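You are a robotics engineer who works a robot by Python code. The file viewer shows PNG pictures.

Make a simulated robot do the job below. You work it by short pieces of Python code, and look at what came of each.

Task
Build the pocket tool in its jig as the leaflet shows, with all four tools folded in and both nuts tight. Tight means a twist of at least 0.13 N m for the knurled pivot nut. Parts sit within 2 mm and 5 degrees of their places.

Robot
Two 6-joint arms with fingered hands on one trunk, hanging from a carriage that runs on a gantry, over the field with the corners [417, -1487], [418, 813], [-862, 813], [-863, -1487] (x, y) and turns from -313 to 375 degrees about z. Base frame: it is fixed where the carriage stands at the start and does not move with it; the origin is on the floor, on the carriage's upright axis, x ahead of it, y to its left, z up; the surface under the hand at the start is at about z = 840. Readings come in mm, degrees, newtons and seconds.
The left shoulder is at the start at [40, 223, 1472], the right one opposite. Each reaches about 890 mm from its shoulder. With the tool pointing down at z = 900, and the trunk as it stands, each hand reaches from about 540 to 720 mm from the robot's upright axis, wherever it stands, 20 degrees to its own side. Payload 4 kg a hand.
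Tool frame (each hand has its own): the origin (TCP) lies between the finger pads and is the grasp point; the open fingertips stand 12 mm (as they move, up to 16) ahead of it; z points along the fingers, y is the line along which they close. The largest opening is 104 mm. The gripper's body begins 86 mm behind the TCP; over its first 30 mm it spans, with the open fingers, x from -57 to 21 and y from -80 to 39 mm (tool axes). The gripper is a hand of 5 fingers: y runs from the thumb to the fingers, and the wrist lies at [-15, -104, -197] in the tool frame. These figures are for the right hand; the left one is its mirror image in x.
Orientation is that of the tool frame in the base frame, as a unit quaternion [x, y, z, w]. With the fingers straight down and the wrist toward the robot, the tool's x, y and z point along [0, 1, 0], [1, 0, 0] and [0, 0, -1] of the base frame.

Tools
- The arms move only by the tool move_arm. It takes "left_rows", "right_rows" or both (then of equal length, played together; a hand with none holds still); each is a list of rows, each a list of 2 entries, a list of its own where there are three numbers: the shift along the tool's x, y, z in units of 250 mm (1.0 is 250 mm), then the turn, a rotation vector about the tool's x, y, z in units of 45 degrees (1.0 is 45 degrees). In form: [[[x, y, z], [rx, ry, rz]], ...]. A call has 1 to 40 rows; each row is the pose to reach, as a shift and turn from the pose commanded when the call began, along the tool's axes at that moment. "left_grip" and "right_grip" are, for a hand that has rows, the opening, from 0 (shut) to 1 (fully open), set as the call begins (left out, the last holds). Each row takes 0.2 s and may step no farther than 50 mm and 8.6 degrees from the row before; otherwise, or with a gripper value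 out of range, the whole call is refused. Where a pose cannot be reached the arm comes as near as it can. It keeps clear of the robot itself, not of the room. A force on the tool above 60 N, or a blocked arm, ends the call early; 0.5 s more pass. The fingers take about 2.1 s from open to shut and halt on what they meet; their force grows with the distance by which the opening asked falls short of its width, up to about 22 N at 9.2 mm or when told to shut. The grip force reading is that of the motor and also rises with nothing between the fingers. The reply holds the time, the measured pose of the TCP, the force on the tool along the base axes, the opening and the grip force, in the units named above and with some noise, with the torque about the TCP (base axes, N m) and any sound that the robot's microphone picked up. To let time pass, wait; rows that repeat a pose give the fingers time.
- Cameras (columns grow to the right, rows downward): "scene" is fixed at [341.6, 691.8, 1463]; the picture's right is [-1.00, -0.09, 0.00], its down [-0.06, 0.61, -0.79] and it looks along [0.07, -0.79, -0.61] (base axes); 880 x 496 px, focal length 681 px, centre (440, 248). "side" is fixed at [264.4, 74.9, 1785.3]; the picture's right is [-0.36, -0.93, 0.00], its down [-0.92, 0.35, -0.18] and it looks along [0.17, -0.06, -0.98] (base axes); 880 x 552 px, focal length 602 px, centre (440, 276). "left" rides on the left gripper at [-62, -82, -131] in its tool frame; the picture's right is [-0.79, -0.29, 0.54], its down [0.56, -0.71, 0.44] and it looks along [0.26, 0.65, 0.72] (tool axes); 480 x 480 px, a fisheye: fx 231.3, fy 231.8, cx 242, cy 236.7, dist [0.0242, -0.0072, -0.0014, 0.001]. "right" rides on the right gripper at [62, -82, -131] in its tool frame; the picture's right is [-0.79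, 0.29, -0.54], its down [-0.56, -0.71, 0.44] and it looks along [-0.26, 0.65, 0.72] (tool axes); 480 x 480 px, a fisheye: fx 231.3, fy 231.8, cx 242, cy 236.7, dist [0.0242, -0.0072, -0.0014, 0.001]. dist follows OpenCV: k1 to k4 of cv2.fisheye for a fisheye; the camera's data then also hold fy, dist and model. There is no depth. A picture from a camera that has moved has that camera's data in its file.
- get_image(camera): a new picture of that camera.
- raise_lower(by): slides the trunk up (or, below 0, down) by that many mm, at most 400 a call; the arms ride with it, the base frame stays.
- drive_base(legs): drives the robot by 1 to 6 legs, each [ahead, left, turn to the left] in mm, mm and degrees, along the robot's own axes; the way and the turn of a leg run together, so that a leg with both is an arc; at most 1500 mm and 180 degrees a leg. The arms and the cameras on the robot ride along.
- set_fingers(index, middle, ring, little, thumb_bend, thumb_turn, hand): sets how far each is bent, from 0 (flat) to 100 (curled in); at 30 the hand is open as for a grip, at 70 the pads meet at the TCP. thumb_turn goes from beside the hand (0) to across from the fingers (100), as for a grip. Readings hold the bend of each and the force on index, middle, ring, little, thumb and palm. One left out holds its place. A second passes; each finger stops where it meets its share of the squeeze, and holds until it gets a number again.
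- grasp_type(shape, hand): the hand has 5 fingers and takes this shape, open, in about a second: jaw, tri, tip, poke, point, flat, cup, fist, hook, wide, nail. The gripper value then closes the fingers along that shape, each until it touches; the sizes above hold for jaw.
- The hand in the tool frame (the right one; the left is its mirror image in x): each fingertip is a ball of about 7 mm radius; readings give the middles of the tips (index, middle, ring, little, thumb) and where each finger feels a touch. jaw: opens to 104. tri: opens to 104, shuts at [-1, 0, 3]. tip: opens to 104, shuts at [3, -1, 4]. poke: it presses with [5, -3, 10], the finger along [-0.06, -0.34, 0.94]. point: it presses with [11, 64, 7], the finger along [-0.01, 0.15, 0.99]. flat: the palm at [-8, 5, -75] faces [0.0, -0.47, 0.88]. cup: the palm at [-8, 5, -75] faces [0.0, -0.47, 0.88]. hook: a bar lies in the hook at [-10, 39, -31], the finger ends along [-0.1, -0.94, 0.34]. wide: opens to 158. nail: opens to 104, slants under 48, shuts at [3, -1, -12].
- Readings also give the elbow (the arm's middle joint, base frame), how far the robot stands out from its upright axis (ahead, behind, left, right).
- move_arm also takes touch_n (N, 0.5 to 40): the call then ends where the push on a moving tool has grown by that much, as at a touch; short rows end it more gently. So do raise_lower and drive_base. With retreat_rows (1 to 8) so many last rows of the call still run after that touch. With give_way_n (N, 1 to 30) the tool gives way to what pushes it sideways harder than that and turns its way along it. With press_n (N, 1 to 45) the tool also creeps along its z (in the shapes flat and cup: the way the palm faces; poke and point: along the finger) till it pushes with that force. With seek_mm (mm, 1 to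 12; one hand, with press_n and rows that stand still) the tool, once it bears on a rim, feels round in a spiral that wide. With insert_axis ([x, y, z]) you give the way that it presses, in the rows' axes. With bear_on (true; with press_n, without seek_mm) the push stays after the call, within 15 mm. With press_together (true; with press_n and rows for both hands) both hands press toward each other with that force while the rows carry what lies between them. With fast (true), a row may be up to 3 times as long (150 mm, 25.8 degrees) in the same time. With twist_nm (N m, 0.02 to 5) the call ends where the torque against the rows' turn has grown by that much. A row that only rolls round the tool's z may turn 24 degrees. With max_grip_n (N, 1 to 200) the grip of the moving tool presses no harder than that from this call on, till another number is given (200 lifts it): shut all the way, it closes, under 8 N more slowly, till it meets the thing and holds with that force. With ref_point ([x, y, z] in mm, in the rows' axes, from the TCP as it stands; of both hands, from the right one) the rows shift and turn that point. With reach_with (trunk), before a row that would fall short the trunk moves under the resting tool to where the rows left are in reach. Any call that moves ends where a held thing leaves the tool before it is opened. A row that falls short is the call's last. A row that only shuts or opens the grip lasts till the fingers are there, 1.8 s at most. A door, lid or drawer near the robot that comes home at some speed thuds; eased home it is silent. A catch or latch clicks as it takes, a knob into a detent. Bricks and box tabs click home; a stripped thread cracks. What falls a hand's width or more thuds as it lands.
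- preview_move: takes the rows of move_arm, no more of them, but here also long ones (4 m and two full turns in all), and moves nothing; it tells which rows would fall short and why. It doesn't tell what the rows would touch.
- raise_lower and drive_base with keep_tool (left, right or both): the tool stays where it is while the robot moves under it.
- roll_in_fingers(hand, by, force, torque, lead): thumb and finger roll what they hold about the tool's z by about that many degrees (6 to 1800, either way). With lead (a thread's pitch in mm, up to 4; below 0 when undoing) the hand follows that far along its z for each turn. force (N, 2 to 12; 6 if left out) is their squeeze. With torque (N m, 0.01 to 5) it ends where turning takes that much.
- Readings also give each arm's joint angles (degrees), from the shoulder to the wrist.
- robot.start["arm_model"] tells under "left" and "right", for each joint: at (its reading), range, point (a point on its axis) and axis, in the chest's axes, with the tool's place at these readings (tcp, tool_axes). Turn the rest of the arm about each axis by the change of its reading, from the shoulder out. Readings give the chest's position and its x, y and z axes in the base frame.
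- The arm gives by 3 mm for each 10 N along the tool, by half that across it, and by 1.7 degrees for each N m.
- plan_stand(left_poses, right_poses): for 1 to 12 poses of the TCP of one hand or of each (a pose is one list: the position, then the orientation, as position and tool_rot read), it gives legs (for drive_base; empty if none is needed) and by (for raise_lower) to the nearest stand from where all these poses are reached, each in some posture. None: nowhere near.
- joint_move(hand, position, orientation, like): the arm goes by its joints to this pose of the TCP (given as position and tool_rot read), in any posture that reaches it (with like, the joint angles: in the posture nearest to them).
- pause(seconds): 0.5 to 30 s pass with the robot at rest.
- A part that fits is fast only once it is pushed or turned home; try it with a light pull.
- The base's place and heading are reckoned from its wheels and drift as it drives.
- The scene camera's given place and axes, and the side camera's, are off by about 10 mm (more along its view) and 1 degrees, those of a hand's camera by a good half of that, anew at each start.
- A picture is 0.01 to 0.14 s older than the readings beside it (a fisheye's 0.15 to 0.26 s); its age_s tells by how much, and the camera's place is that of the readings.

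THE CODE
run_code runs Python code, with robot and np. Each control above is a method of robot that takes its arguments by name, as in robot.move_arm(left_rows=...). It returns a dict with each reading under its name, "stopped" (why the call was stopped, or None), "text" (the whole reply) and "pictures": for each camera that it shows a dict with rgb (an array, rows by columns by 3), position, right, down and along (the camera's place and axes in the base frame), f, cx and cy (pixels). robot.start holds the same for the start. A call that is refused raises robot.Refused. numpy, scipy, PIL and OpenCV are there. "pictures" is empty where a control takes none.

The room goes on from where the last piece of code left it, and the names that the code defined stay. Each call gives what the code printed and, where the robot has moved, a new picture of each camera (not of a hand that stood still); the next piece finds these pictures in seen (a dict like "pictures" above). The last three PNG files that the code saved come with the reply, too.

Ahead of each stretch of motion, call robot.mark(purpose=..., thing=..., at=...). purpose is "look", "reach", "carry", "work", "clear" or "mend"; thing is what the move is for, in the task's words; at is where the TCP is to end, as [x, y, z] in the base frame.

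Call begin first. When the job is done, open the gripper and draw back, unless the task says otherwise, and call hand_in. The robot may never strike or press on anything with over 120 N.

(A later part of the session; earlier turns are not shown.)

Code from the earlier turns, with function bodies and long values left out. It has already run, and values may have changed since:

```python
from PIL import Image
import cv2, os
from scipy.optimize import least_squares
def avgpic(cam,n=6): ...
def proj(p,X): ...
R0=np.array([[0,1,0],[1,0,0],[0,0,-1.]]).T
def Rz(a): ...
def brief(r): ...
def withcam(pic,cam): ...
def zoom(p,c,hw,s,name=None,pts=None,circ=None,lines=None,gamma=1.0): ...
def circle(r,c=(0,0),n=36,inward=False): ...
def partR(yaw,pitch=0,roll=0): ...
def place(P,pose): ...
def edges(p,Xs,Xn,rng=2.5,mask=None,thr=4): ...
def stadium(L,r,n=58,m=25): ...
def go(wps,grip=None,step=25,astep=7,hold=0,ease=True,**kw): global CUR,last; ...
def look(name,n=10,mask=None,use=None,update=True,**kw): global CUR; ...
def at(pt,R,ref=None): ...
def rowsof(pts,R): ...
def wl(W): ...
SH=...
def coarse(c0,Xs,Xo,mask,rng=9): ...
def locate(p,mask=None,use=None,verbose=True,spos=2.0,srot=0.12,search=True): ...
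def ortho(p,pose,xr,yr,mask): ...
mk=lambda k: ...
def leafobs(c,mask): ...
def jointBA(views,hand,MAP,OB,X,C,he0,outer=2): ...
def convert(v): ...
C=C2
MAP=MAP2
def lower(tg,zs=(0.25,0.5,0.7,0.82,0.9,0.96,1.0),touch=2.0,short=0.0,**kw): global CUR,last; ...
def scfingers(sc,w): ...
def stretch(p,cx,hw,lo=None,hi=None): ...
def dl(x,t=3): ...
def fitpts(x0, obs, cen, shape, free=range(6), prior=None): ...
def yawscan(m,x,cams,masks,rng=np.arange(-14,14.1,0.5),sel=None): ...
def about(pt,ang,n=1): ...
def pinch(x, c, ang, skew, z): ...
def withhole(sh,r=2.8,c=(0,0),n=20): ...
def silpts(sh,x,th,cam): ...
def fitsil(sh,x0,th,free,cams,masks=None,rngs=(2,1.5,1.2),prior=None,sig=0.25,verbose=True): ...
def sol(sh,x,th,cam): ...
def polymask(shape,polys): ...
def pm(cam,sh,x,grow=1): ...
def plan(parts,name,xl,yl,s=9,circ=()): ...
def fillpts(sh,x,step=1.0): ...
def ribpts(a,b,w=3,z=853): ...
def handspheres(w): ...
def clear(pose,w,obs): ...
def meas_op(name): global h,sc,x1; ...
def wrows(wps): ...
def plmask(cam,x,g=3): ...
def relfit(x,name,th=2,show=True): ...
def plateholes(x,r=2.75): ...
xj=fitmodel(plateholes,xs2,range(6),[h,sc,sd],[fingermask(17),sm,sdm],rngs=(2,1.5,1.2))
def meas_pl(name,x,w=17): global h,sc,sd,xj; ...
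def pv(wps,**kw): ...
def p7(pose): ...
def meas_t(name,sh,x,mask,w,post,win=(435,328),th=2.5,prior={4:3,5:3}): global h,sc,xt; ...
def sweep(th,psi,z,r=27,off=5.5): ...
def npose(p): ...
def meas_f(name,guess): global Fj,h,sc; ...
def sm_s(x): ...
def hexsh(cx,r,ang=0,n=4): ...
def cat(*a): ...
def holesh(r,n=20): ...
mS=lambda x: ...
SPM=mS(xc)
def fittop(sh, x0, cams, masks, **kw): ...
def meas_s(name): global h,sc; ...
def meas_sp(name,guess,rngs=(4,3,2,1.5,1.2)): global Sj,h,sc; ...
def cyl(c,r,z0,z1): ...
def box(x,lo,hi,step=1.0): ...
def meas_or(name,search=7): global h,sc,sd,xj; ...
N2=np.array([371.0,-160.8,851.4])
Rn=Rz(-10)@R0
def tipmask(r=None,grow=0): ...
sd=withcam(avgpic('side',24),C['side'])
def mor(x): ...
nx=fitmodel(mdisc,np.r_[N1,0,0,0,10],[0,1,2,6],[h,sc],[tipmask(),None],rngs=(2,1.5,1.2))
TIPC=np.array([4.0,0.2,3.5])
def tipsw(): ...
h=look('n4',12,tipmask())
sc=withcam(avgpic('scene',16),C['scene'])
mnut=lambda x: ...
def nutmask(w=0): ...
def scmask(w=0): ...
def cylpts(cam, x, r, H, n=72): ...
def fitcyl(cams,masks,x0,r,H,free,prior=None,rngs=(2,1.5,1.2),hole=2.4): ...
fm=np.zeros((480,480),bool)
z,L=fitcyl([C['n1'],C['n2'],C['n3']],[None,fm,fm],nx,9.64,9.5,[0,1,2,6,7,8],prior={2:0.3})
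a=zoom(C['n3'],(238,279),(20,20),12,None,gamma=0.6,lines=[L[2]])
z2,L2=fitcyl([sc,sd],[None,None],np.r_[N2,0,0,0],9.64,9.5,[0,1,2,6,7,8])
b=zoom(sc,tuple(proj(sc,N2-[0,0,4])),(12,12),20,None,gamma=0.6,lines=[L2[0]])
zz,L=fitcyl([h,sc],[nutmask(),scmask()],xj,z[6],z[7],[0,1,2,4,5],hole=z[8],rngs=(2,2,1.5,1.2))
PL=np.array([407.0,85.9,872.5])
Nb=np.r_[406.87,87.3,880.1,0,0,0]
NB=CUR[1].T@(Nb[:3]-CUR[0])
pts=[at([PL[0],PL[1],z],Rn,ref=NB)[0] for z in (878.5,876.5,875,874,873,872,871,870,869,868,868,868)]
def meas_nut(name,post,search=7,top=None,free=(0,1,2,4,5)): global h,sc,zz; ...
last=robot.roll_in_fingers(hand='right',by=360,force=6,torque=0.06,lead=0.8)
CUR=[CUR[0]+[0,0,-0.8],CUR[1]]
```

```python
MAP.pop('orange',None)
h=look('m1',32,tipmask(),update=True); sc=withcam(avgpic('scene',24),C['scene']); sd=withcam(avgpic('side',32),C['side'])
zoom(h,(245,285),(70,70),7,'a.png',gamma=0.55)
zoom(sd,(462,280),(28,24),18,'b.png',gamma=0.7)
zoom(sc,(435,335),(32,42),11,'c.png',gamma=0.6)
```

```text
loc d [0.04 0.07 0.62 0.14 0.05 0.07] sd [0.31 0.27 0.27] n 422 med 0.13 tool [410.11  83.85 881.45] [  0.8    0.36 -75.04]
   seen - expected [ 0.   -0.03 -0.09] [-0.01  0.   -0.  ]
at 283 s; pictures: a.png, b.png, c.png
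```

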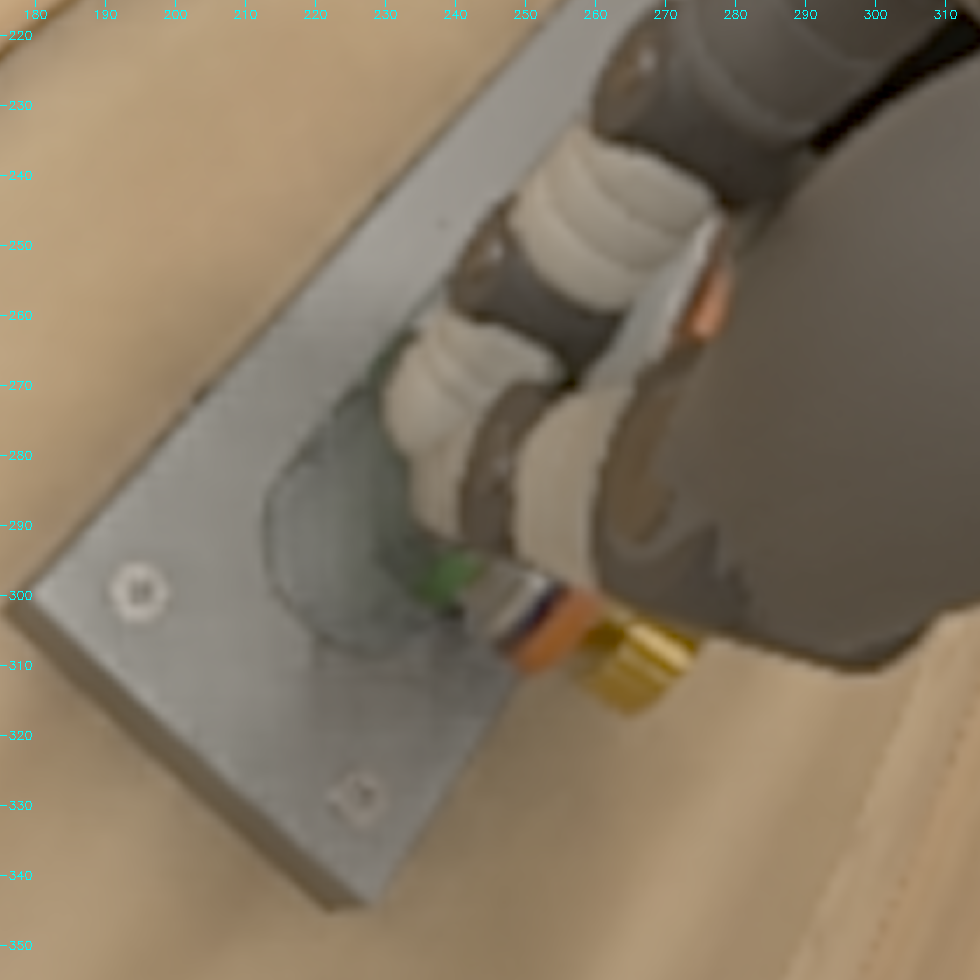

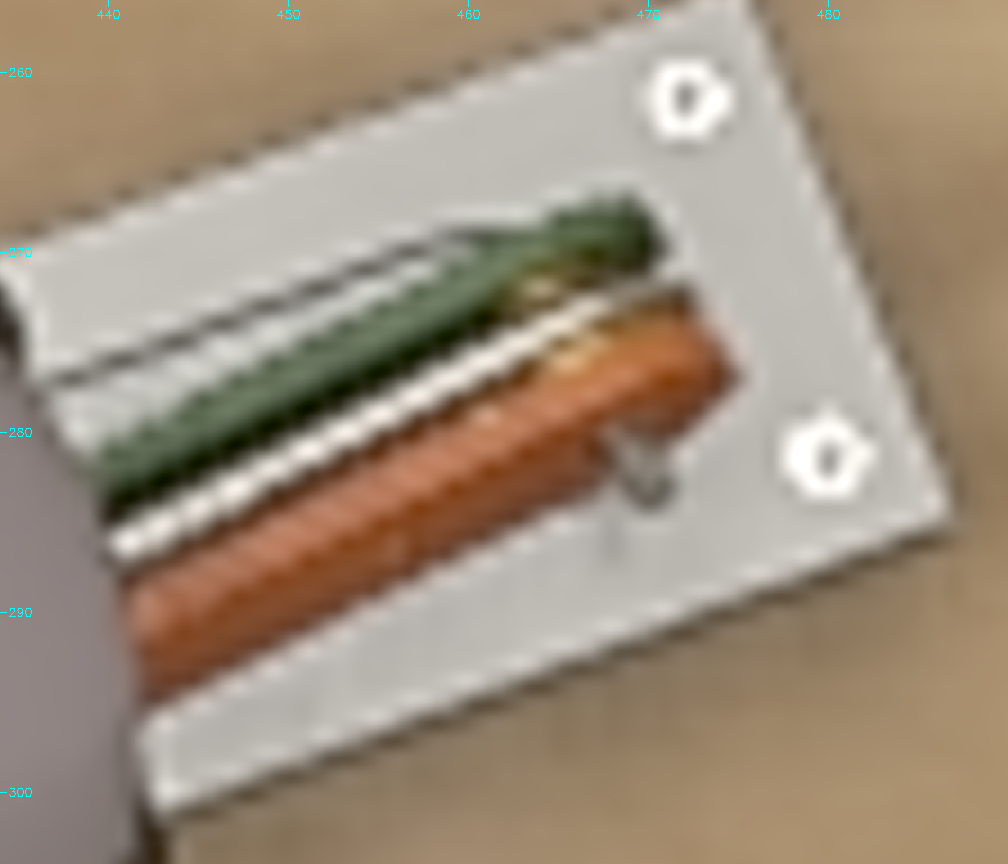

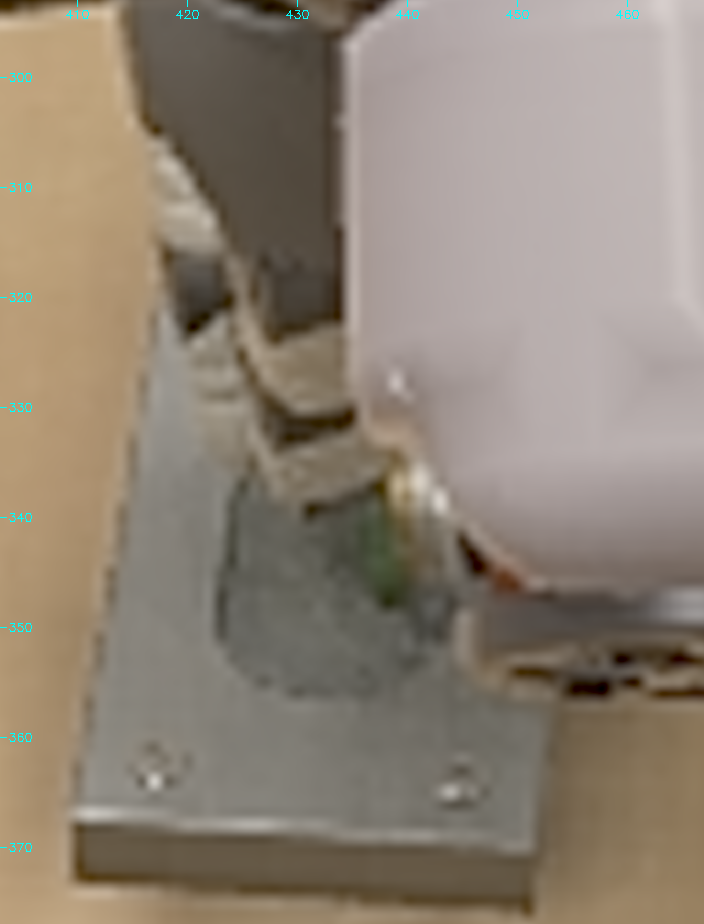

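```python
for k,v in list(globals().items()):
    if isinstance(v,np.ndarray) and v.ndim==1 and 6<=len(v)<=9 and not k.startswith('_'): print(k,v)
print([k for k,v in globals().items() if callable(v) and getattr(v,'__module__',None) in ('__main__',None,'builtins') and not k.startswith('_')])
print(C.keys())
```

```text
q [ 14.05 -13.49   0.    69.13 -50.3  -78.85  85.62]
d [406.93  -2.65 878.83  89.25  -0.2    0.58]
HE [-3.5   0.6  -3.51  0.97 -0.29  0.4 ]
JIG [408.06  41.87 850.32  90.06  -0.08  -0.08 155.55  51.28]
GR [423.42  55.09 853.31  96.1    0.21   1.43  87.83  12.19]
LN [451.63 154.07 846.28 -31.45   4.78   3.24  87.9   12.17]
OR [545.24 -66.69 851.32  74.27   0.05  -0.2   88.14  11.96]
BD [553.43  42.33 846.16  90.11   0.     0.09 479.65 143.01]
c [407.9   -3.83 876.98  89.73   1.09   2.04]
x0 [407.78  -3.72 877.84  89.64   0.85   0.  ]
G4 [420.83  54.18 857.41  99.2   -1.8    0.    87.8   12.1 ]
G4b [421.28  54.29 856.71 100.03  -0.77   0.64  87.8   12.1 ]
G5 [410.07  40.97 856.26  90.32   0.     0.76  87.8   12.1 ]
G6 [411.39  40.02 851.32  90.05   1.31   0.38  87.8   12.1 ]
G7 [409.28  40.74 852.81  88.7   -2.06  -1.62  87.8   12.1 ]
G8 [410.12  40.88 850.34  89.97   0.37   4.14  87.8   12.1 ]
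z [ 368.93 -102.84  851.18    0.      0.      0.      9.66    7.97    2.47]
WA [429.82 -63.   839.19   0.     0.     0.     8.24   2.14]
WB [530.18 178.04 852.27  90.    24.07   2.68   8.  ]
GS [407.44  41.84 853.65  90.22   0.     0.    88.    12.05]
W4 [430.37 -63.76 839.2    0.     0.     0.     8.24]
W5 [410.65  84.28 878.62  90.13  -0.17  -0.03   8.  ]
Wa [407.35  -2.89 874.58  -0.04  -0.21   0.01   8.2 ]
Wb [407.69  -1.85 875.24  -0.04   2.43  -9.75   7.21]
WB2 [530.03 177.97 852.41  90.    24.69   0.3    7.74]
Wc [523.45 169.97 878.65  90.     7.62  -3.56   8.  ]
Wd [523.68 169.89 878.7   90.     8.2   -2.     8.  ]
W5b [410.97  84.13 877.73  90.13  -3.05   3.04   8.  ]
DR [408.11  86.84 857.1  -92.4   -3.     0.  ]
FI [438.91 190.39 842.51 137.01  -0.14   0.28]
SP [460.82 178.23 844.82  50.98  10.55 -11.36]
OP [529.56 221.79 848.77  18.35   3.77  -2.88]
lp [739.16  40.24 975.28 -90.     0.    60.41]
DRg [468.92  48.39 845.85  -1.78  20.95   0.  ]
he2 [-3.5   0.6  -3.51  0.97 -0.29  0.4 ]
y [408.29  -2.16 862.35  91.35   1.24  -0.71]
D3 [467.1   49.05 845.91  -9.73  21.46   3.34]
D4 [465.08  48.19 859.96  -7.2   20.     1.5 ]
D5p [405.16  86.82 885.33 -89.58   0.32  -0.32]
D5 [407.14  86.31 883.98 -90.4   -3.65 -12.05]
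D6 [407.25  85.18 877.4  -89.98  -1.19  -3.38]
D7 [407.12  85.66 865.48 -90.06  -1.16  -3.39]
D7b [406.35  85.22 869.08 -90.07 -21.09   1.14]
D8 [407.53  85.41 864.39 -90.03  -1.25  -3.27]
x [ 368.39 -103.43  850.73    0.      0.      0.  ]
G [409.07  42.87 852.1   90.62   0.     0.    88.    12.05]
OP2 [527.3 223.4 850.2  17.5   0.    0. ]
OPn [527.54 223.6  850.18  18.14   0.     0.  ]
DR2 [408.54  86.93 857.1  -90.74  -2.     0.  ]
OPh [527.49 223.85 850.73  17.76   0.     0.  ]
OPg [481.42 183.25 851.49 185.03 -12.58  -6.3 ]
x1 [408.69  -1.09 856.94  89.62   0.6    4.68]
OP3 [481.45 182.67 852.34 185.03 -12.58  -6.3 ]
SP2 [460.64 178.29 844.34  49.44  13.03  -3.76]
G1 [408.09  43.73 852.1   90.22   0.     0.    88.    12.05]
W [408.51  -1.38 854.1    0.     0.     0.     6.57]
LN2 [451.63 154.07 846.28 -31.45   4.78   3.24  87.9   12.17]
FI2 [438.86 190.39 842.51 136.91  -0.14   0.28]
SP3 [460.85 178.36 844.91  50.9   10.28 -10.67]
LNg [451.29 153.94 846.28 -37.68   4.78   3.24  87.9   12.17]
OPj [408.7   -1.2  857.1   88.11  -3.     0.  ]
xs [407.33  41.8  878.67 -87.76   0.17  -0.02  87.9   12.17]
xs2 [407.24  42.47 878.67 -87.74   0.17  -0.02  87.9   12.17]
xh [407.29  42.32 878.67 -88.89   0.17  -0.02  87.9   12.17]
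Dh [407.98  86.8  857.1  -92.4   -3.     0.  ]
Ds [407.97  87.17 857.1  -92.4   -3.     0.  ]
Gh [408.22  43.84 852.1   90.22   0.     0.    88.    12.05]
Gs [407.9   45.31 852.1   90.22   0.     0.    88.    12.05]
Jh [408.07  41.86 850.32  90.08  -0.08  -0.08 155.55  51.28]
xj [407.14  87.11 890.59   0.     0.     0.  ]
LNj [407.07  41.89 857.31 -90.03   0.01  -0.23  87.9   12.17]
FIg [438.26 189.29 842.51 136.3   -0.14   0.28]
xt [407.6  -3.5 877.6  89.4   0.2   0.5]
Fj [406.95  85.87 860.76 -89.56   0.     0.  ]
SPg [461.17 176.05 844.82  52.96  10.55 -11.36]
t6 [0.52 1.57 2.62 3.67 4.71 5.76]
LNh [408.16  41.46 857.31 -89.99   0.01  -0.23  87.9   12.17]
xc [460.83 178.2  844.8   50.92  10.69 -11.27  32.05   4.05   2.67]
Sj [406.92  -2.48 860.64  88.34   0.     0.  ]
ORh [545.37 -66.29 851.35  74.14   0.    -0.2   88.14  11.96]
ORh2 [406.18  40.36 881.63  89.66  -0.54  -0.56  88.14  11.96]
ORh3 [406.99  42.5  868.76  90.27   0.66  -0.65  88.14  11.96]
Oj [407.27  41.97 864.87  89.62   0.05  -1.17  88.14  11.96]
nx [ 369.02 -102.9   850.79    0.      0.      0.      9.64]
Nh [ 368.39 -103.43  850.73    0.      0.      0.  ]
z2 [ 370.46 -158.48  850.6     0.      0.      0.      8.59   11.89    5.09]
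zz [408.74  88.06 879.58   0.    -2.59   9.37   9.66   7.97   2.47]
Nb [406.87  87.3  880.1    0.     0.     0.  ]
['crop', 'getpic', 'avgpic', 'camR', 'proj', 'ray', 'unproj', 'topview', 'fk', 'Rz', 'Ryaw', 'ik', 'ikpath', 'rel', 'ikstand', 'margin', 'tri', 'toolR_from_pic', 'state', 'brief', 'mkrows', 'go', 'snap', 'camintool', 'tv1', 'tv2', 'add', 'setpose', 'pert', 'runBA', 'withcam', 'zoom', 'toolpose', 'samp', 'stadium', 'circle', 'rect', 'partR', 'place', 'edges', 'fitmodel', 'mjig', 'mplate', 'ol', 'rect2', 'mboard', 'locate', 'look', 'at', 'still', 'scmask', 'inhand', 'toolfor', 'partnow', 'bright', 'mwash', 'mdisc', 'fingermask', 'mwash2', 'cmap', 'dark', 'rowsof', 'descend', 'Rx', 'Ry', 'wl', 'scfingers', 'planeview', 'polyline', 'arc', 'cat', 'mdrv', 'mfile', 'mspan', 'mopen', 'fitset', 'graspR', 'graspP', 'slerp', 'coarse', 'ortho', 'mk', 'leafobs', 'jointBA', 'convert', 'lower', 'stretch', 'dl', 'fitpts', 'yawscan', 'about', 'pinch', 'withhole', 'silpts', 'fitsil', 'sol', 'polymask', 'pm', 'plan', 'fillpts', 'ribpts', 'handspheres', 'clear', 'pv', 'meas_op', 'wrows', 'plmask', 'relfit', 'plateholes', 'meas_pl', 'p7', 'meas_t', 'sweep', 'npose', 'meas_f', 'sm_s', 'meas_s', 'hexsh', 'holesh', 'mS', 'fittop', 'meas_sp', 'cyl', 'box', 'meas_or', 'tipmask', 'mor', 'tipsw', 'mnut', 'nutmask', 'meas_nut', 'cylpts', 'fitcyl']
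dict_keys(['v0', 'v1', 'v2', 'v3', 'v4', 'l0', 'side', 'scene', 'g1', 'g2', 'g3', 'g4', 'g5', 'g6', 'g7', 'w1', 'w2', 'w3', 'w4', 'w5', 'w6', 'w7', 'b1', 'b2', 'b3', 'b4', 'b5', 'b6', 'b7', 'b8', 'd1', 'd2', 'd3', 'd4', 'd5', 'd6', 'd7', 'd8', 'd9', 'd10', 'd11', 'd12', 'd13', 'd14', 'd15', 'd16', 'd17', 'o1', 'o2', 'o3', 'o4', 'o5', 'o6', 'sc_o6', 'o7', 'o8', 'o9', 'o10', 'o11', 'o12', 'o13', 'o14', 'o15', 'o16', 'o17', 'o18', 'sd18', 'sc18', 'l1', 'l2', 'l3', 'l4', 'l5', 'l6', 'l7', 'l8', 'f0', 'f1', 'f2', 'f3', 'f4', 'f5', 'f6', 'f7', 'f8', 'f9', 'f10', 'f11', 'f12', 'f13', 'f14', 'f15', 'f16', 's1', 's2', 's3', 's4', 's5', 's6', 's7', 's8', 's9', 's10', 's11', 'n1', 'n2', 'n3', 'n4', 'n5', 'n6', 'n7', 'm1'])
at 283 s; pictures: none, as the robot has not moved
```

```python
ST=stadium(88,12)
def stackpts(x,levels=(0,4,7.2,9.2,12.7,16.8),nutz=None):
    Rp=partR(*x[3:6]); L=[]
    for z in levels: L.append(x[:3]+np.c_[ST[0],np.full(len(ST[0]),z)]@Rp.T)
    for s in (-44,44): L.append(x[:3]+np.c_[np.full(8,s),np.zeros(8),np.linspace(16.8,24.4,8)]@Rp.T)
    if nutz is not None:
        c=circle(9.7,n=36)[0]
        for z in (nutz,nutz-8): L.append(x[:3]+np.c_[c+[44,0],np.full(36,z)]@Rp.T)
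    return L
def S2W(x,p): return x[:3]+np.atleast_2d(p)@partR(*x[3:6]).T
obs=[(sd,(470.3,283.5),(-44,0,24.4)),(sd,(470.6,269),(-56,0,2)),(sd,(474.8,276.6),(-56,0,14.8)),(sd,(472.3,272.3),(-56,0,8.2)),(sd,(441,286.2),(0,-12,8.2),'line'),(sd,(465,274),(0,-12,8.2),'line'),
     (h,(237,299.5),(56,0,2)),(h,(251.5,309),(56,0,14.8)),(h,(245,304.5),(56,0,8.2))]
def f(x):
    r=[]
    for o in obs:
        if len(o)==3: r+=list(proj(o[0],S2W(x,o[2])[0])-o[1])
        else:
            a,b=proj(o[0],S2W(x,[(-40,)+o[2][1:],(20,)+o[2][1:]])); d=(b-a)/np.linalg.norm(b-a); r.append(2*((o[1][0]-a[0])*d[1]-(o[1][1]-a[1])*d[0]))
    r+= [(x[2]-862.3)/0.5,x[4]/1,(x[5]+90)/4]
    return np.array(r)
s=least_squares(f,[405,42,862.3,97,0,-90]); X=s.x; print(X,s.fun.round(1))
print('green lower edge',S2W(X,[(44,12,0),(-44,12,0)]),'upper',S2W(X,[(44,-12,0),(-44,-12,0)]))
ti,tt=tipsw()
zoom(h,(250,285),(50,45),9,'a.png',gamma=0.55,lines=stackpts(X,(0,8.2,16.8),nutz=30),circ=[(ti,7),(tt,7.8)])
zoom(sd,(462,280),(28,24),18,'b.png',gamma=0.7,lines=stackpts(X,(0,8.2,16.8)))
zoom(sc,(438,335),(26,26),16,'c.png',gamma=0.6,lines=stackpts(X,(0,8.2,16.8),nutz=30),circ=[(ti,7),(tt,7.8)])
```

```text
[409.21  35.91 862.42  96.59   0.72 -86.02] [ 0.5  0.9  0.3 -0.4 -0.1 -1.   0.4 -0.3  0.  -0.2  1.1  0.5 -0.8  0.1 -0.8 -0.   0.2  0.7  1. ]
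green lower edge [[403.32  79.67 851.  ]
 [413.41  -7.74 849.9 ]] upper [[405.01  79.56 874.94]
 [415.1   -7.85 873.84]]
at 283 s; pictures: a.png, b.png, c.png
```

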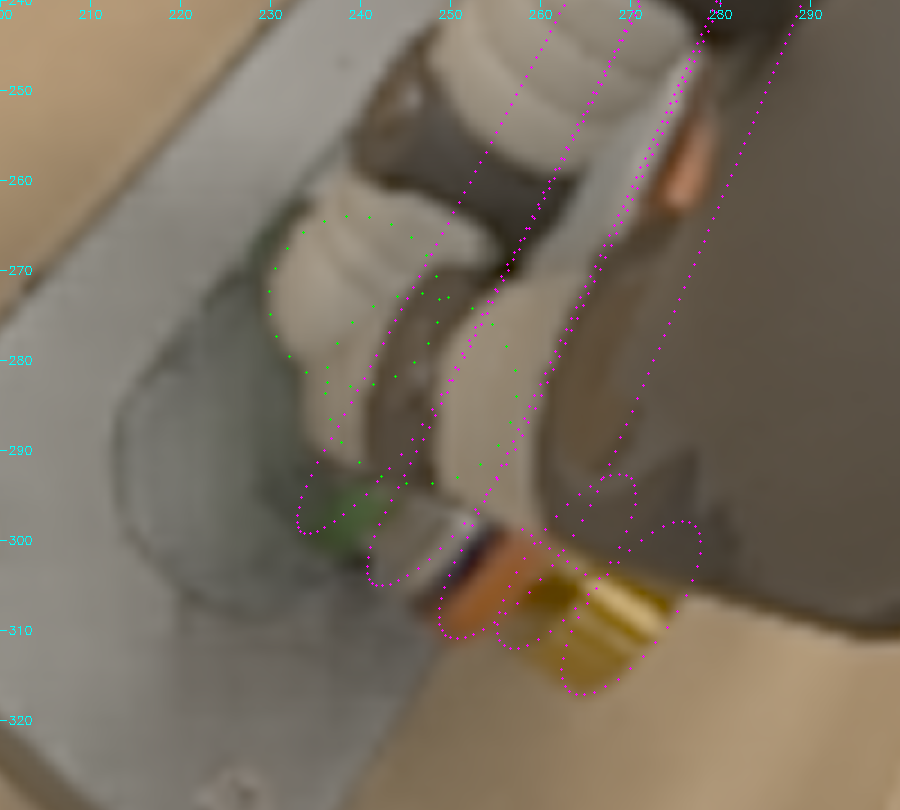

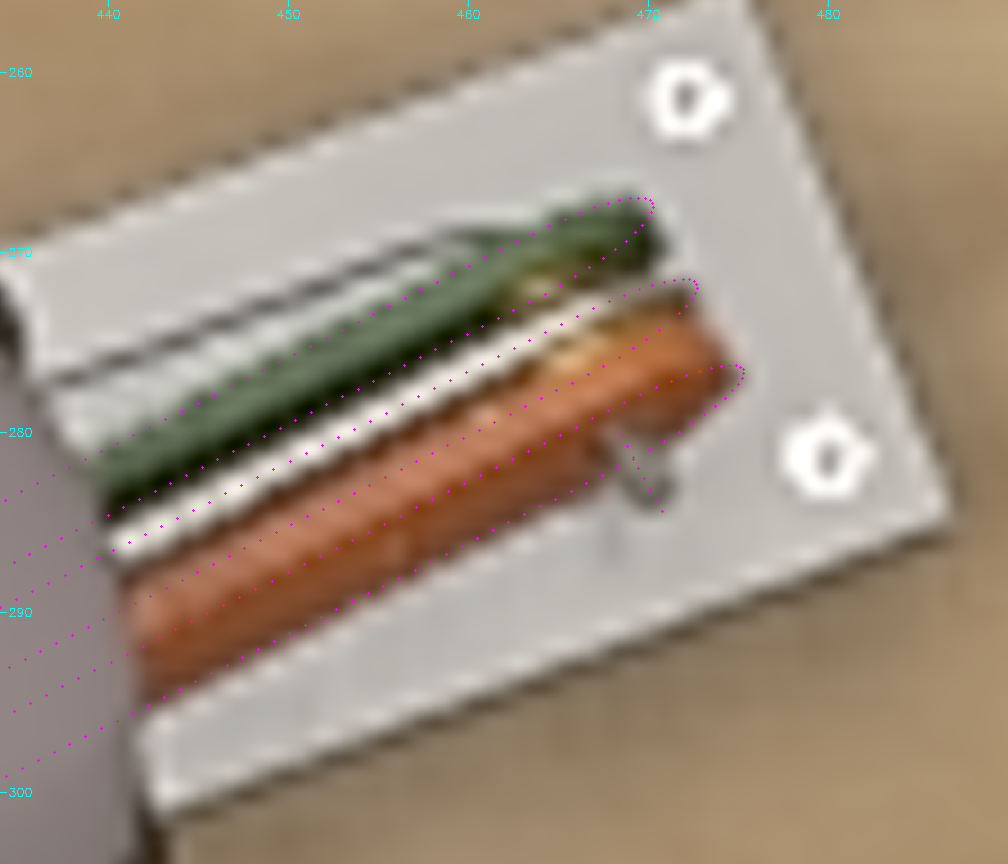

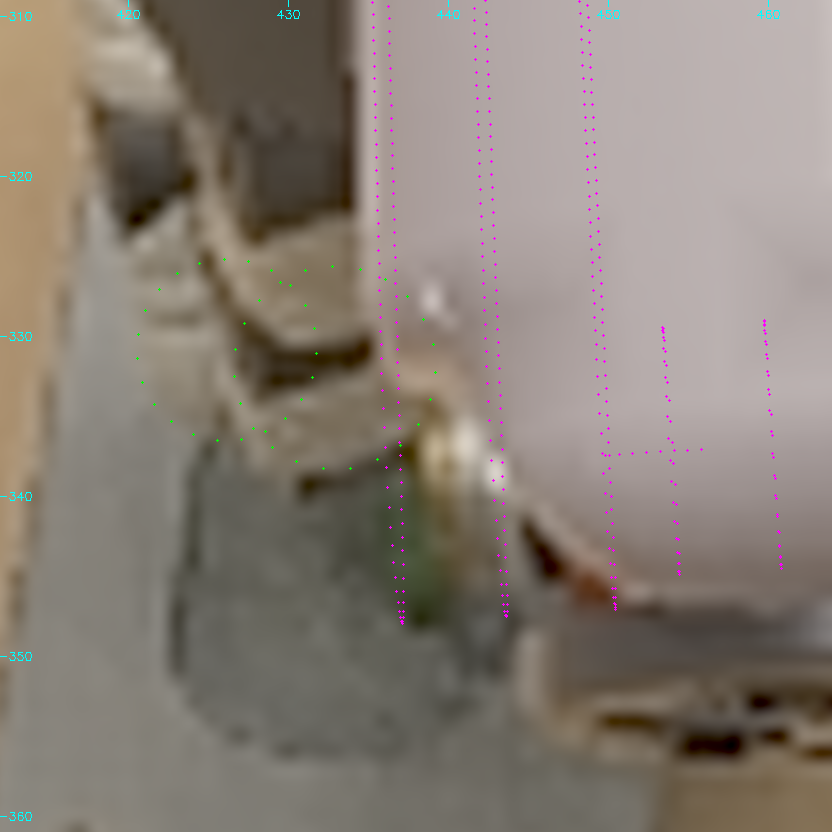

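```python
p0,Rc=CUR
robot.mark(purpose='mend',thing='pocket tool',at=[402,38,895])
pts=[p0+d for d in ([1.5,0,0.7],[3,0,3],[4,0,8],[4,0,15],[4,-1,22])]
last=robot.move_arm(right_rows=rowsof(pts,Rc)); brief(last); CUR=[pts[-1],Rc]
Rs=Rz(96.6-90-10)@R0
cen=S2W(X,(6,-6,8.4))[0]; print(cen)
hov=at([cen[0],cen[1],897],Rs,ref=TIPC)
go([hov],grip=34/104,step=15,hold=2)
h=look('m2',32,tipmask(),search=9); sc=withcam(avgpic('scene',24),C['scene']); sd=withcam(avgpic('side',24),C['side'])
zoom(h,(215,285),(70,55),7,'a.png',gamma=0.55)
zoom(sd,(420,290),(40,28),12,'b.png',gamma=0.7)
zoom(sc,(442,320),(32,42),11,'c.png',gamma=0.6)
```

```text
t 284.6 pos [413.7  84.2 902.5] rpy [  0.83   0.12 -74.94] F [-0.6, 0.8, -1.1]  T [-0.04, 0.01, 0.03] w 0.0 gf 6.6 ff [0.0, 0.1, 0.0, 0.1, 0.0, 0.0] stopped None
   tips [6.2, 1.2, 3.0] [-1.2, -2.4, 1.6] q [-6.1, 10.9, 0.0, 88.5, -25.7, -73.8, 82.2]
   >> right joints allow a turn about the tool's z of: [100.0, -230.0]
[400.62  40.87 869.06]
t 287.5 pos [399.8  36.1 900.5] rpy [-0.48 -0.34 -3.24] F [-0.1, 0.1, -0.2] [0.53, 0.34, -0.1] T [0.03, -0.01, 0.01] w 34.4 gf 0.0 ff [0.0, 0.0, 0.1, 0.0, 0.0, 0.1] stopped None
   tips [7.7, 22.9, 3.5] [0.1, -25.3, 2.8] q [-20.0, 36.9, 0.0, 94.0, 30.1, -36.1, 8.6]
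   >> right joints allow a turn about the tool's z of: [180.0, -150.0]
loc d [ 1.14  0.26  0.44  0.09 -0.08 -0.1 ] sd [0.43 0.36 0.39] n 388 med 0.17 tool [400.11  35.46 899.43] [-0.55 -0.22 -3.26]
   seen - expected [-0.08 -1.43 -1.07] [-0.56 -0.19  0.13]
at 288 s; pictures: scene, right, side, a.png, b.png, c.png
```

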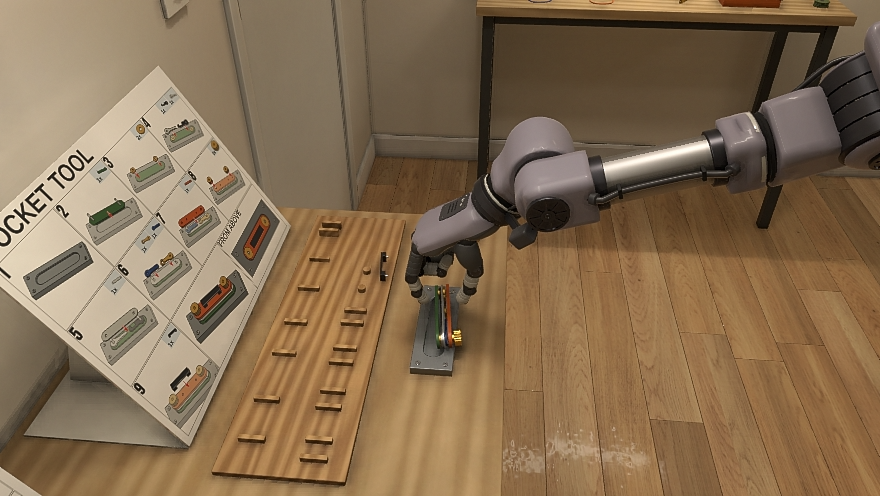

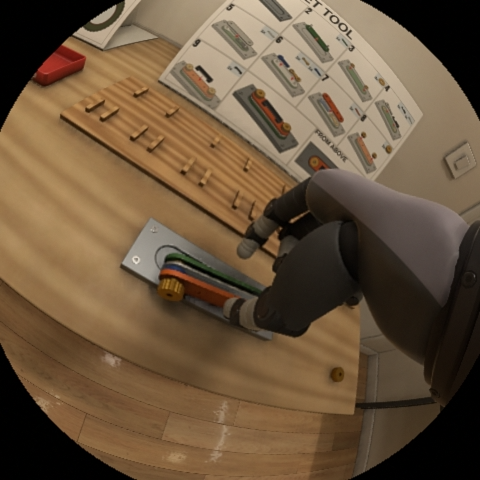

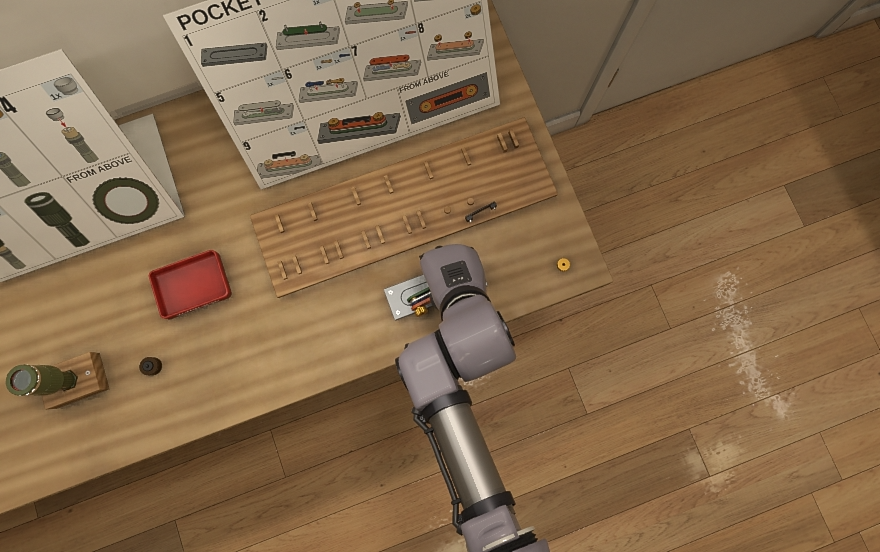

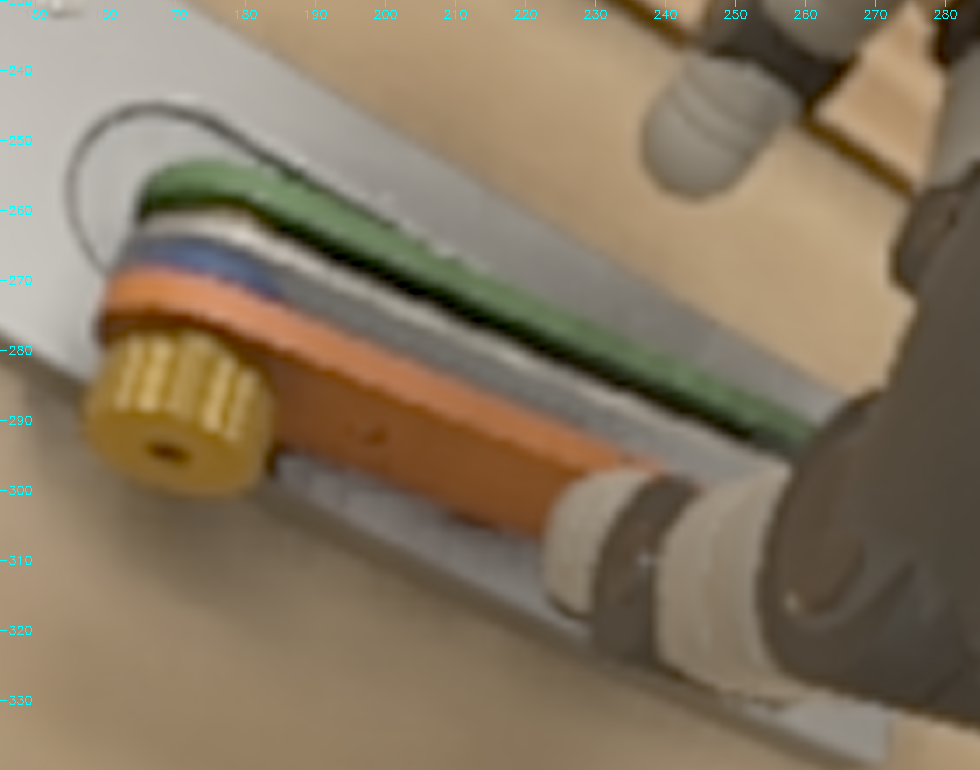

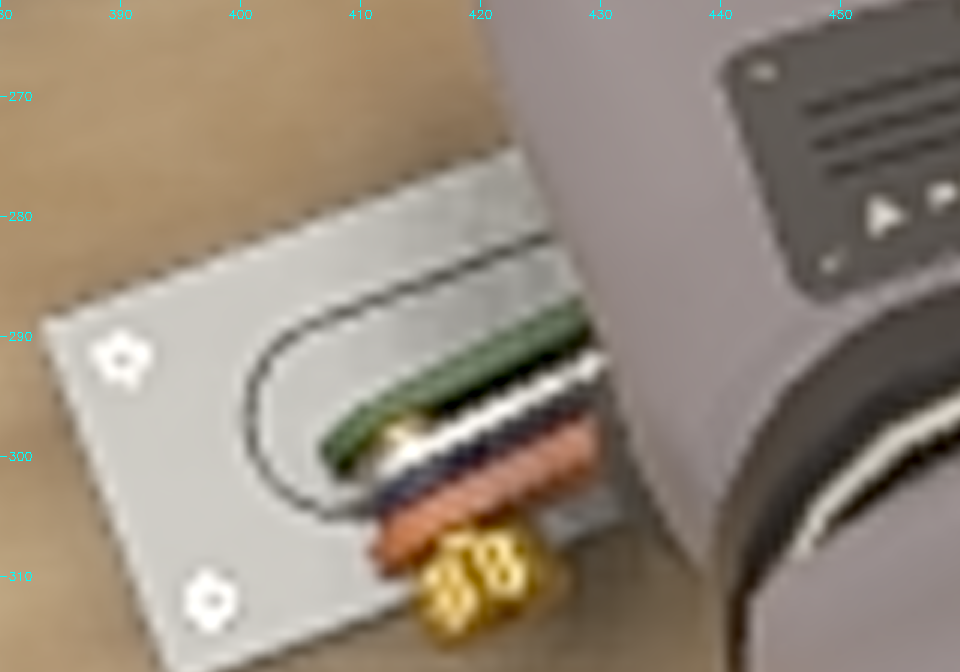

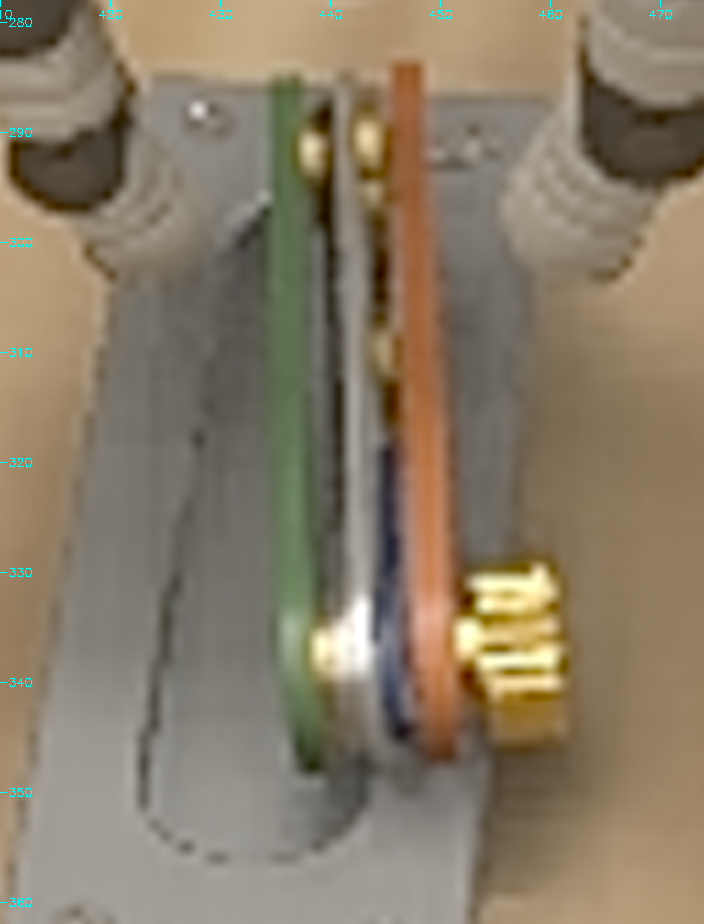

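```python
sc=withcam(avgpic('scene',48),C['scene']); C['sc_m2']=sc; C['sd_m2']=sd
print(SPM[0].min(0),SPM[0].max(0))
def layer(x,z): 
    y=np.array(x,float); y[:3]=S2W(x,(0,0,z))[0]; return y
# fit the orange's outer face and the green's edge
def fitstack(cams,masks,x0,items,free=range(6),rngs=(2,1.5,1.2),prior=None):
    x=np.array(x0,float); x00=x.copy(); free=list(free)
    for rng in rngs:
        E=[]
        for ci,z,sel,sgn in items:
            P,N=ST[0][sel],ST[1][sel]; y=layer(x,z); Xs=place(P,y); zax=partR(*x[3:6])[:,2]
            Xn={'out':Xs+0.1*sgn*zax if sgn else place(P+0.1*N,y),'tan':place(P+0.1*np.c_[-N[:,1],N[:,0]],y)}
            E.append(edges(cams[ci],Xs,Xn,rng,masks[ci]))
        def res(v):
            y=x.copy(); y[free]=v
            return [((proj(cams[ci],place(ST[0][sel],layer(y,z)))-e[0])*e[1]).sum(1)[e[2]] for (ci,z,sel,sgn),e in zip(items,E)],y
        def f(v):
            rr,y=res(v); e=np.concatenate(rr)/0.25; e=np.sign(e)*np.sqrt(2*np.log1p(e**2/2))*0.6
            if prior: e=np.r_[e,[(y[i]-x00[i])/s for i,s in prior.items()]]
            return e
        s=least_squares(f,x[free]); x[free]=s.x
    print('stack',x,'sd',np.sqrt(np.diag(np.linalg.inv(s.jac.T@s.jac))),[(len(q),round(float(np.median(q)),2),round(float(np.median(np.abs(q))),2)) for q in res(s.x)[0]])
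    return x
up=(ST[1][:,1]<-0.3); allp=np.ones(len(ST[0]),bool); lowmid=(ST[1][:,1]>0.9)&(ST[0][:,0]<25)
items=[(0,0,up,-1),(0,16.8,up,1),(0,16.8,lowmid,0),(1,0,up,-1),(1,16.8,up&(ST[0][:,0]<30),1),(2,0,up&(ST[0][:,0]>22),-1),(2,12.8,up&(ST[0][:,0]>22),-1)]
X=fitstack([h,sc,sd],[tipmask(),None,None],X,items,prior={1:1.0,2:0.7,4:0.7})
zoom(h,(215,285),(70,55),7,'a.png',gamma=0.55,lines=stackpts(X,(0,16.8),nutz=28))
zoom(sc,(444,318),(22,38),14,'b.png',gamma=0.6,lines=[l[::2] for l in stackpts(X,(0,16.8),nutz=28)])
```

```text
[-8.98 -9.  ] [39.98  9.  ]
stack [407.49  37.17 860.92  97.02   1.46 -74.05] sd [0.12 0.25 0.16 0.11 0.28 0.37] [(58, 0.03, 0.16), (39, -0.01, 0.1), (19, 1.05, 1.05), (76, 0.25, 0.46), (53, 0.39, 0.39), (24, -0.14, 0.16), (17, -1.14, 1.14)]
at 288 s; pictures: a.png, b.png
```

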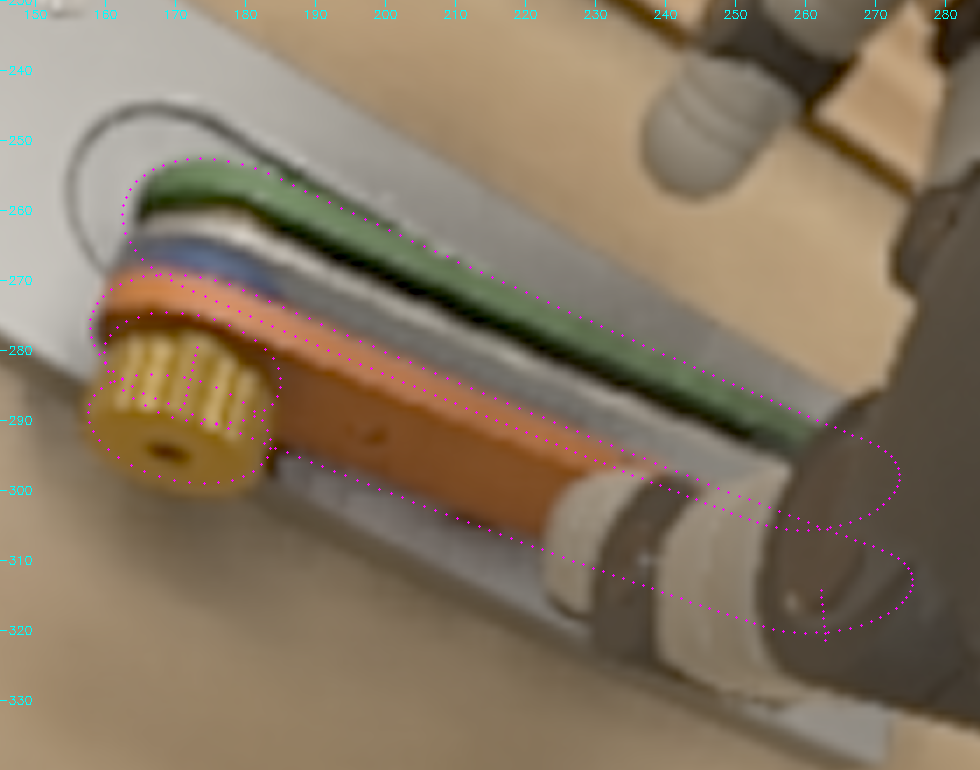

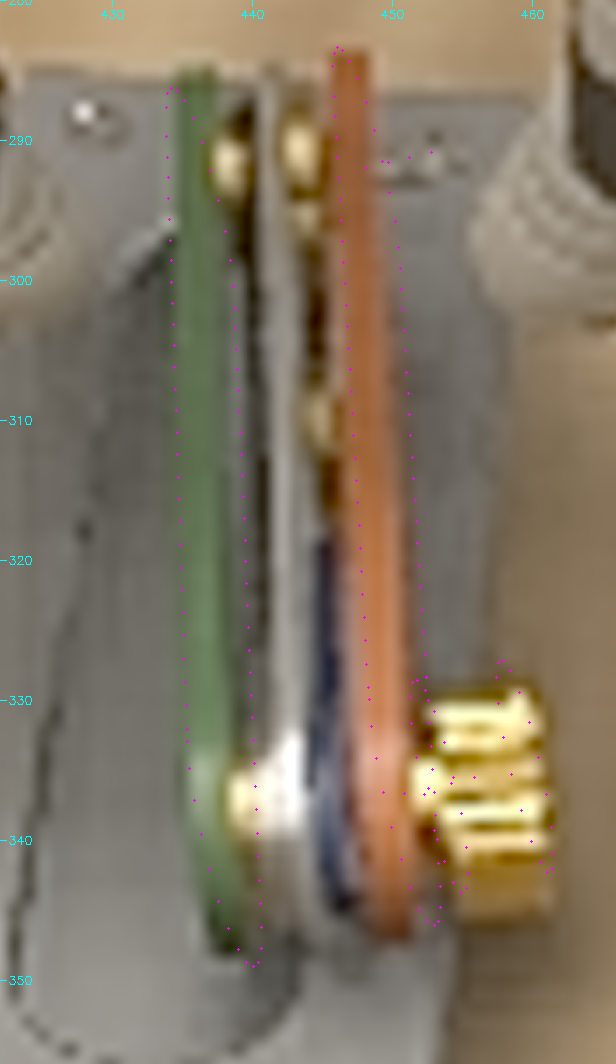

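```python
def lineerr(cam,x,a,b,uv):
    P=proj(cam,S2W(x,np.linspace(a,b,60))); k=np.argmin(np.linalg.norm(P-uv,axis=1)); k=min(k,58); d=P[k+1]-P[k]; d/=np.linalg.norm(d); r=np.array(uv)-P[k]; return r[0]*d[1]-r[1]*d[0]
def outl(cam,x,z): return proj(cam,place(ST[0],layer(x,z)))
def f(v):
    x=v[:6]; zo=v[6]; r=[]
    for uv in ((436.2,292),(436.7,328)): r.append(lineerr(sc,x,(-50,-12,2),(50,-12,2),uv))
    for uv in ((447.1,292),(449.4,328)): r.append(lineerr(sc,x,(-50,-12,zo-2),(50,-12,zo-2),uv))
    g=outl(sc,x,2); o=outl(sc,x,zo-2); r+=[g[:,1].min()-285.0,g[:,1].max()-348,o[:,1].min()-283.7,o[:,1].max()-347.2,g[g[:,1].argmax(),0]-438,o[o[:,1].argmax(),0]-450.2]
    for uv in ((195,259.8),(240,280.5)): r.append(lineerr(h,x,(-50,-12,0),(50,-12,0),uv))
    for uv in ((195,283.8),(220,294.5)): r.append(lineerr(h,x,(-50,-12,zo),(50,-12,zo),uv))
    for uv in ((195,297.5),(215,305)): r.append(lineerr(h,x,(-50,12,zo),(50,12,zo),uv))
    r+=[outl(h,x,zo)[:,0].min()-158.3,outl(h,x,4)[:,0].min()-163.8]
    r+=list(proj(h,S2W(x,(22,0,zo))[0])-(198,292))
    r+=list(proj(sd,S2W(x,(56,0,2))[0])-(407.3,300.3))+list(proj(sd,S2W(x,(56,0,zo-2))[0])-(411,309))
    return np.array(r)
s=least_squares(f,[409.2,35.9,862.4,96.6,0.7,-86,16.8]); X=s.x[:6]; print(s.x,s.fun.round(1))
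print('green lower edge',S2W(X,[(44,12,0),(-44,12,0)]),'orange lower',S2W(X,[(44,12,16.8),(-44,12,16.8)]))
def toolol(sh,s,ang,z):
    a=np.radians(ang); P=sh[0]@np.array([[np.cos(a),np.sin(a)],[-np.sin(a),np.cos(a)]]); P=P*[-s,1]+[44*s,0]
    return S2W(X,np.c_[P,np.full(len(P),z)])
for nm,sh,s_,z in (('file',SH['file'],1,11),('spanner',SPM,-1,11),('opener',SH['opener'],-1,5.7),('driver',SH['driver'],1,5.7)):
    for ang in (0,4,8,12):
        U=proj(sc,toolol(sh,s_,ang,z)); print(nm,ang,'v range',U[:,1].min().round(1),U[:,1].max().round(1))
zoom(h,(215,285),(70,55),7,'a.png',gamma=0.55,lines=stackpts(X,(0,s.x[6]),nutz=29))
a=zoom(sc,(444,318),(16,36),14,None,gamma=0.45); b=zoom(sc,(444,318),(16,36),14,None,gamma=0.6,lines=[l[::2] for l in stackpts(X,(0,s.x[6]),nutz=29)])
Image.fromarray(np.hstack([a,b])).save('b.png')
```

```text
[409.78  35.97 861.66  96.55   1.17 -86.66  19.22] [ 0.2 -0.2 -0.3  0.3 -0.3  0.1  0.4  0.2  0.1  0.   0.   0.  -0.   0.2  0.2 -0.1  0.1  0.3 -0.   0.3 -0.5  0.2  0.1  0.1]
green lower edge [[404.04  79.83 850.58]
 [414.08  -7.57 848.78]] orange lower [[387.38  77.9  851.56]
 [397.42  -9.51 849.76]]
file 0 v range 315.1 345.2
file 4 v range 316.5 345.2
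file 8 v range 317.9 345.2
file 12 v range 319.4 345.2
spanner 0 v range 286.5 314.7
spanner 4 v range 286.5 315.9
spanner 8 v range 286.5 317.0
spanner 12 v range 286.5 318.1
opener 0 v range 286.8 315.0
opener 4 v range 286.8 316.2
opener 8 v range 286.8 317.4
opener 12 v range 286.8 318.4
driver 0 v range 315.9 345.5
driver 4 v range 317.3 345.5
driver 8 v range 318.9 345.5
driver 12 v range 320.5 345.5
at 288 s; pictures: a.png, b.png
```

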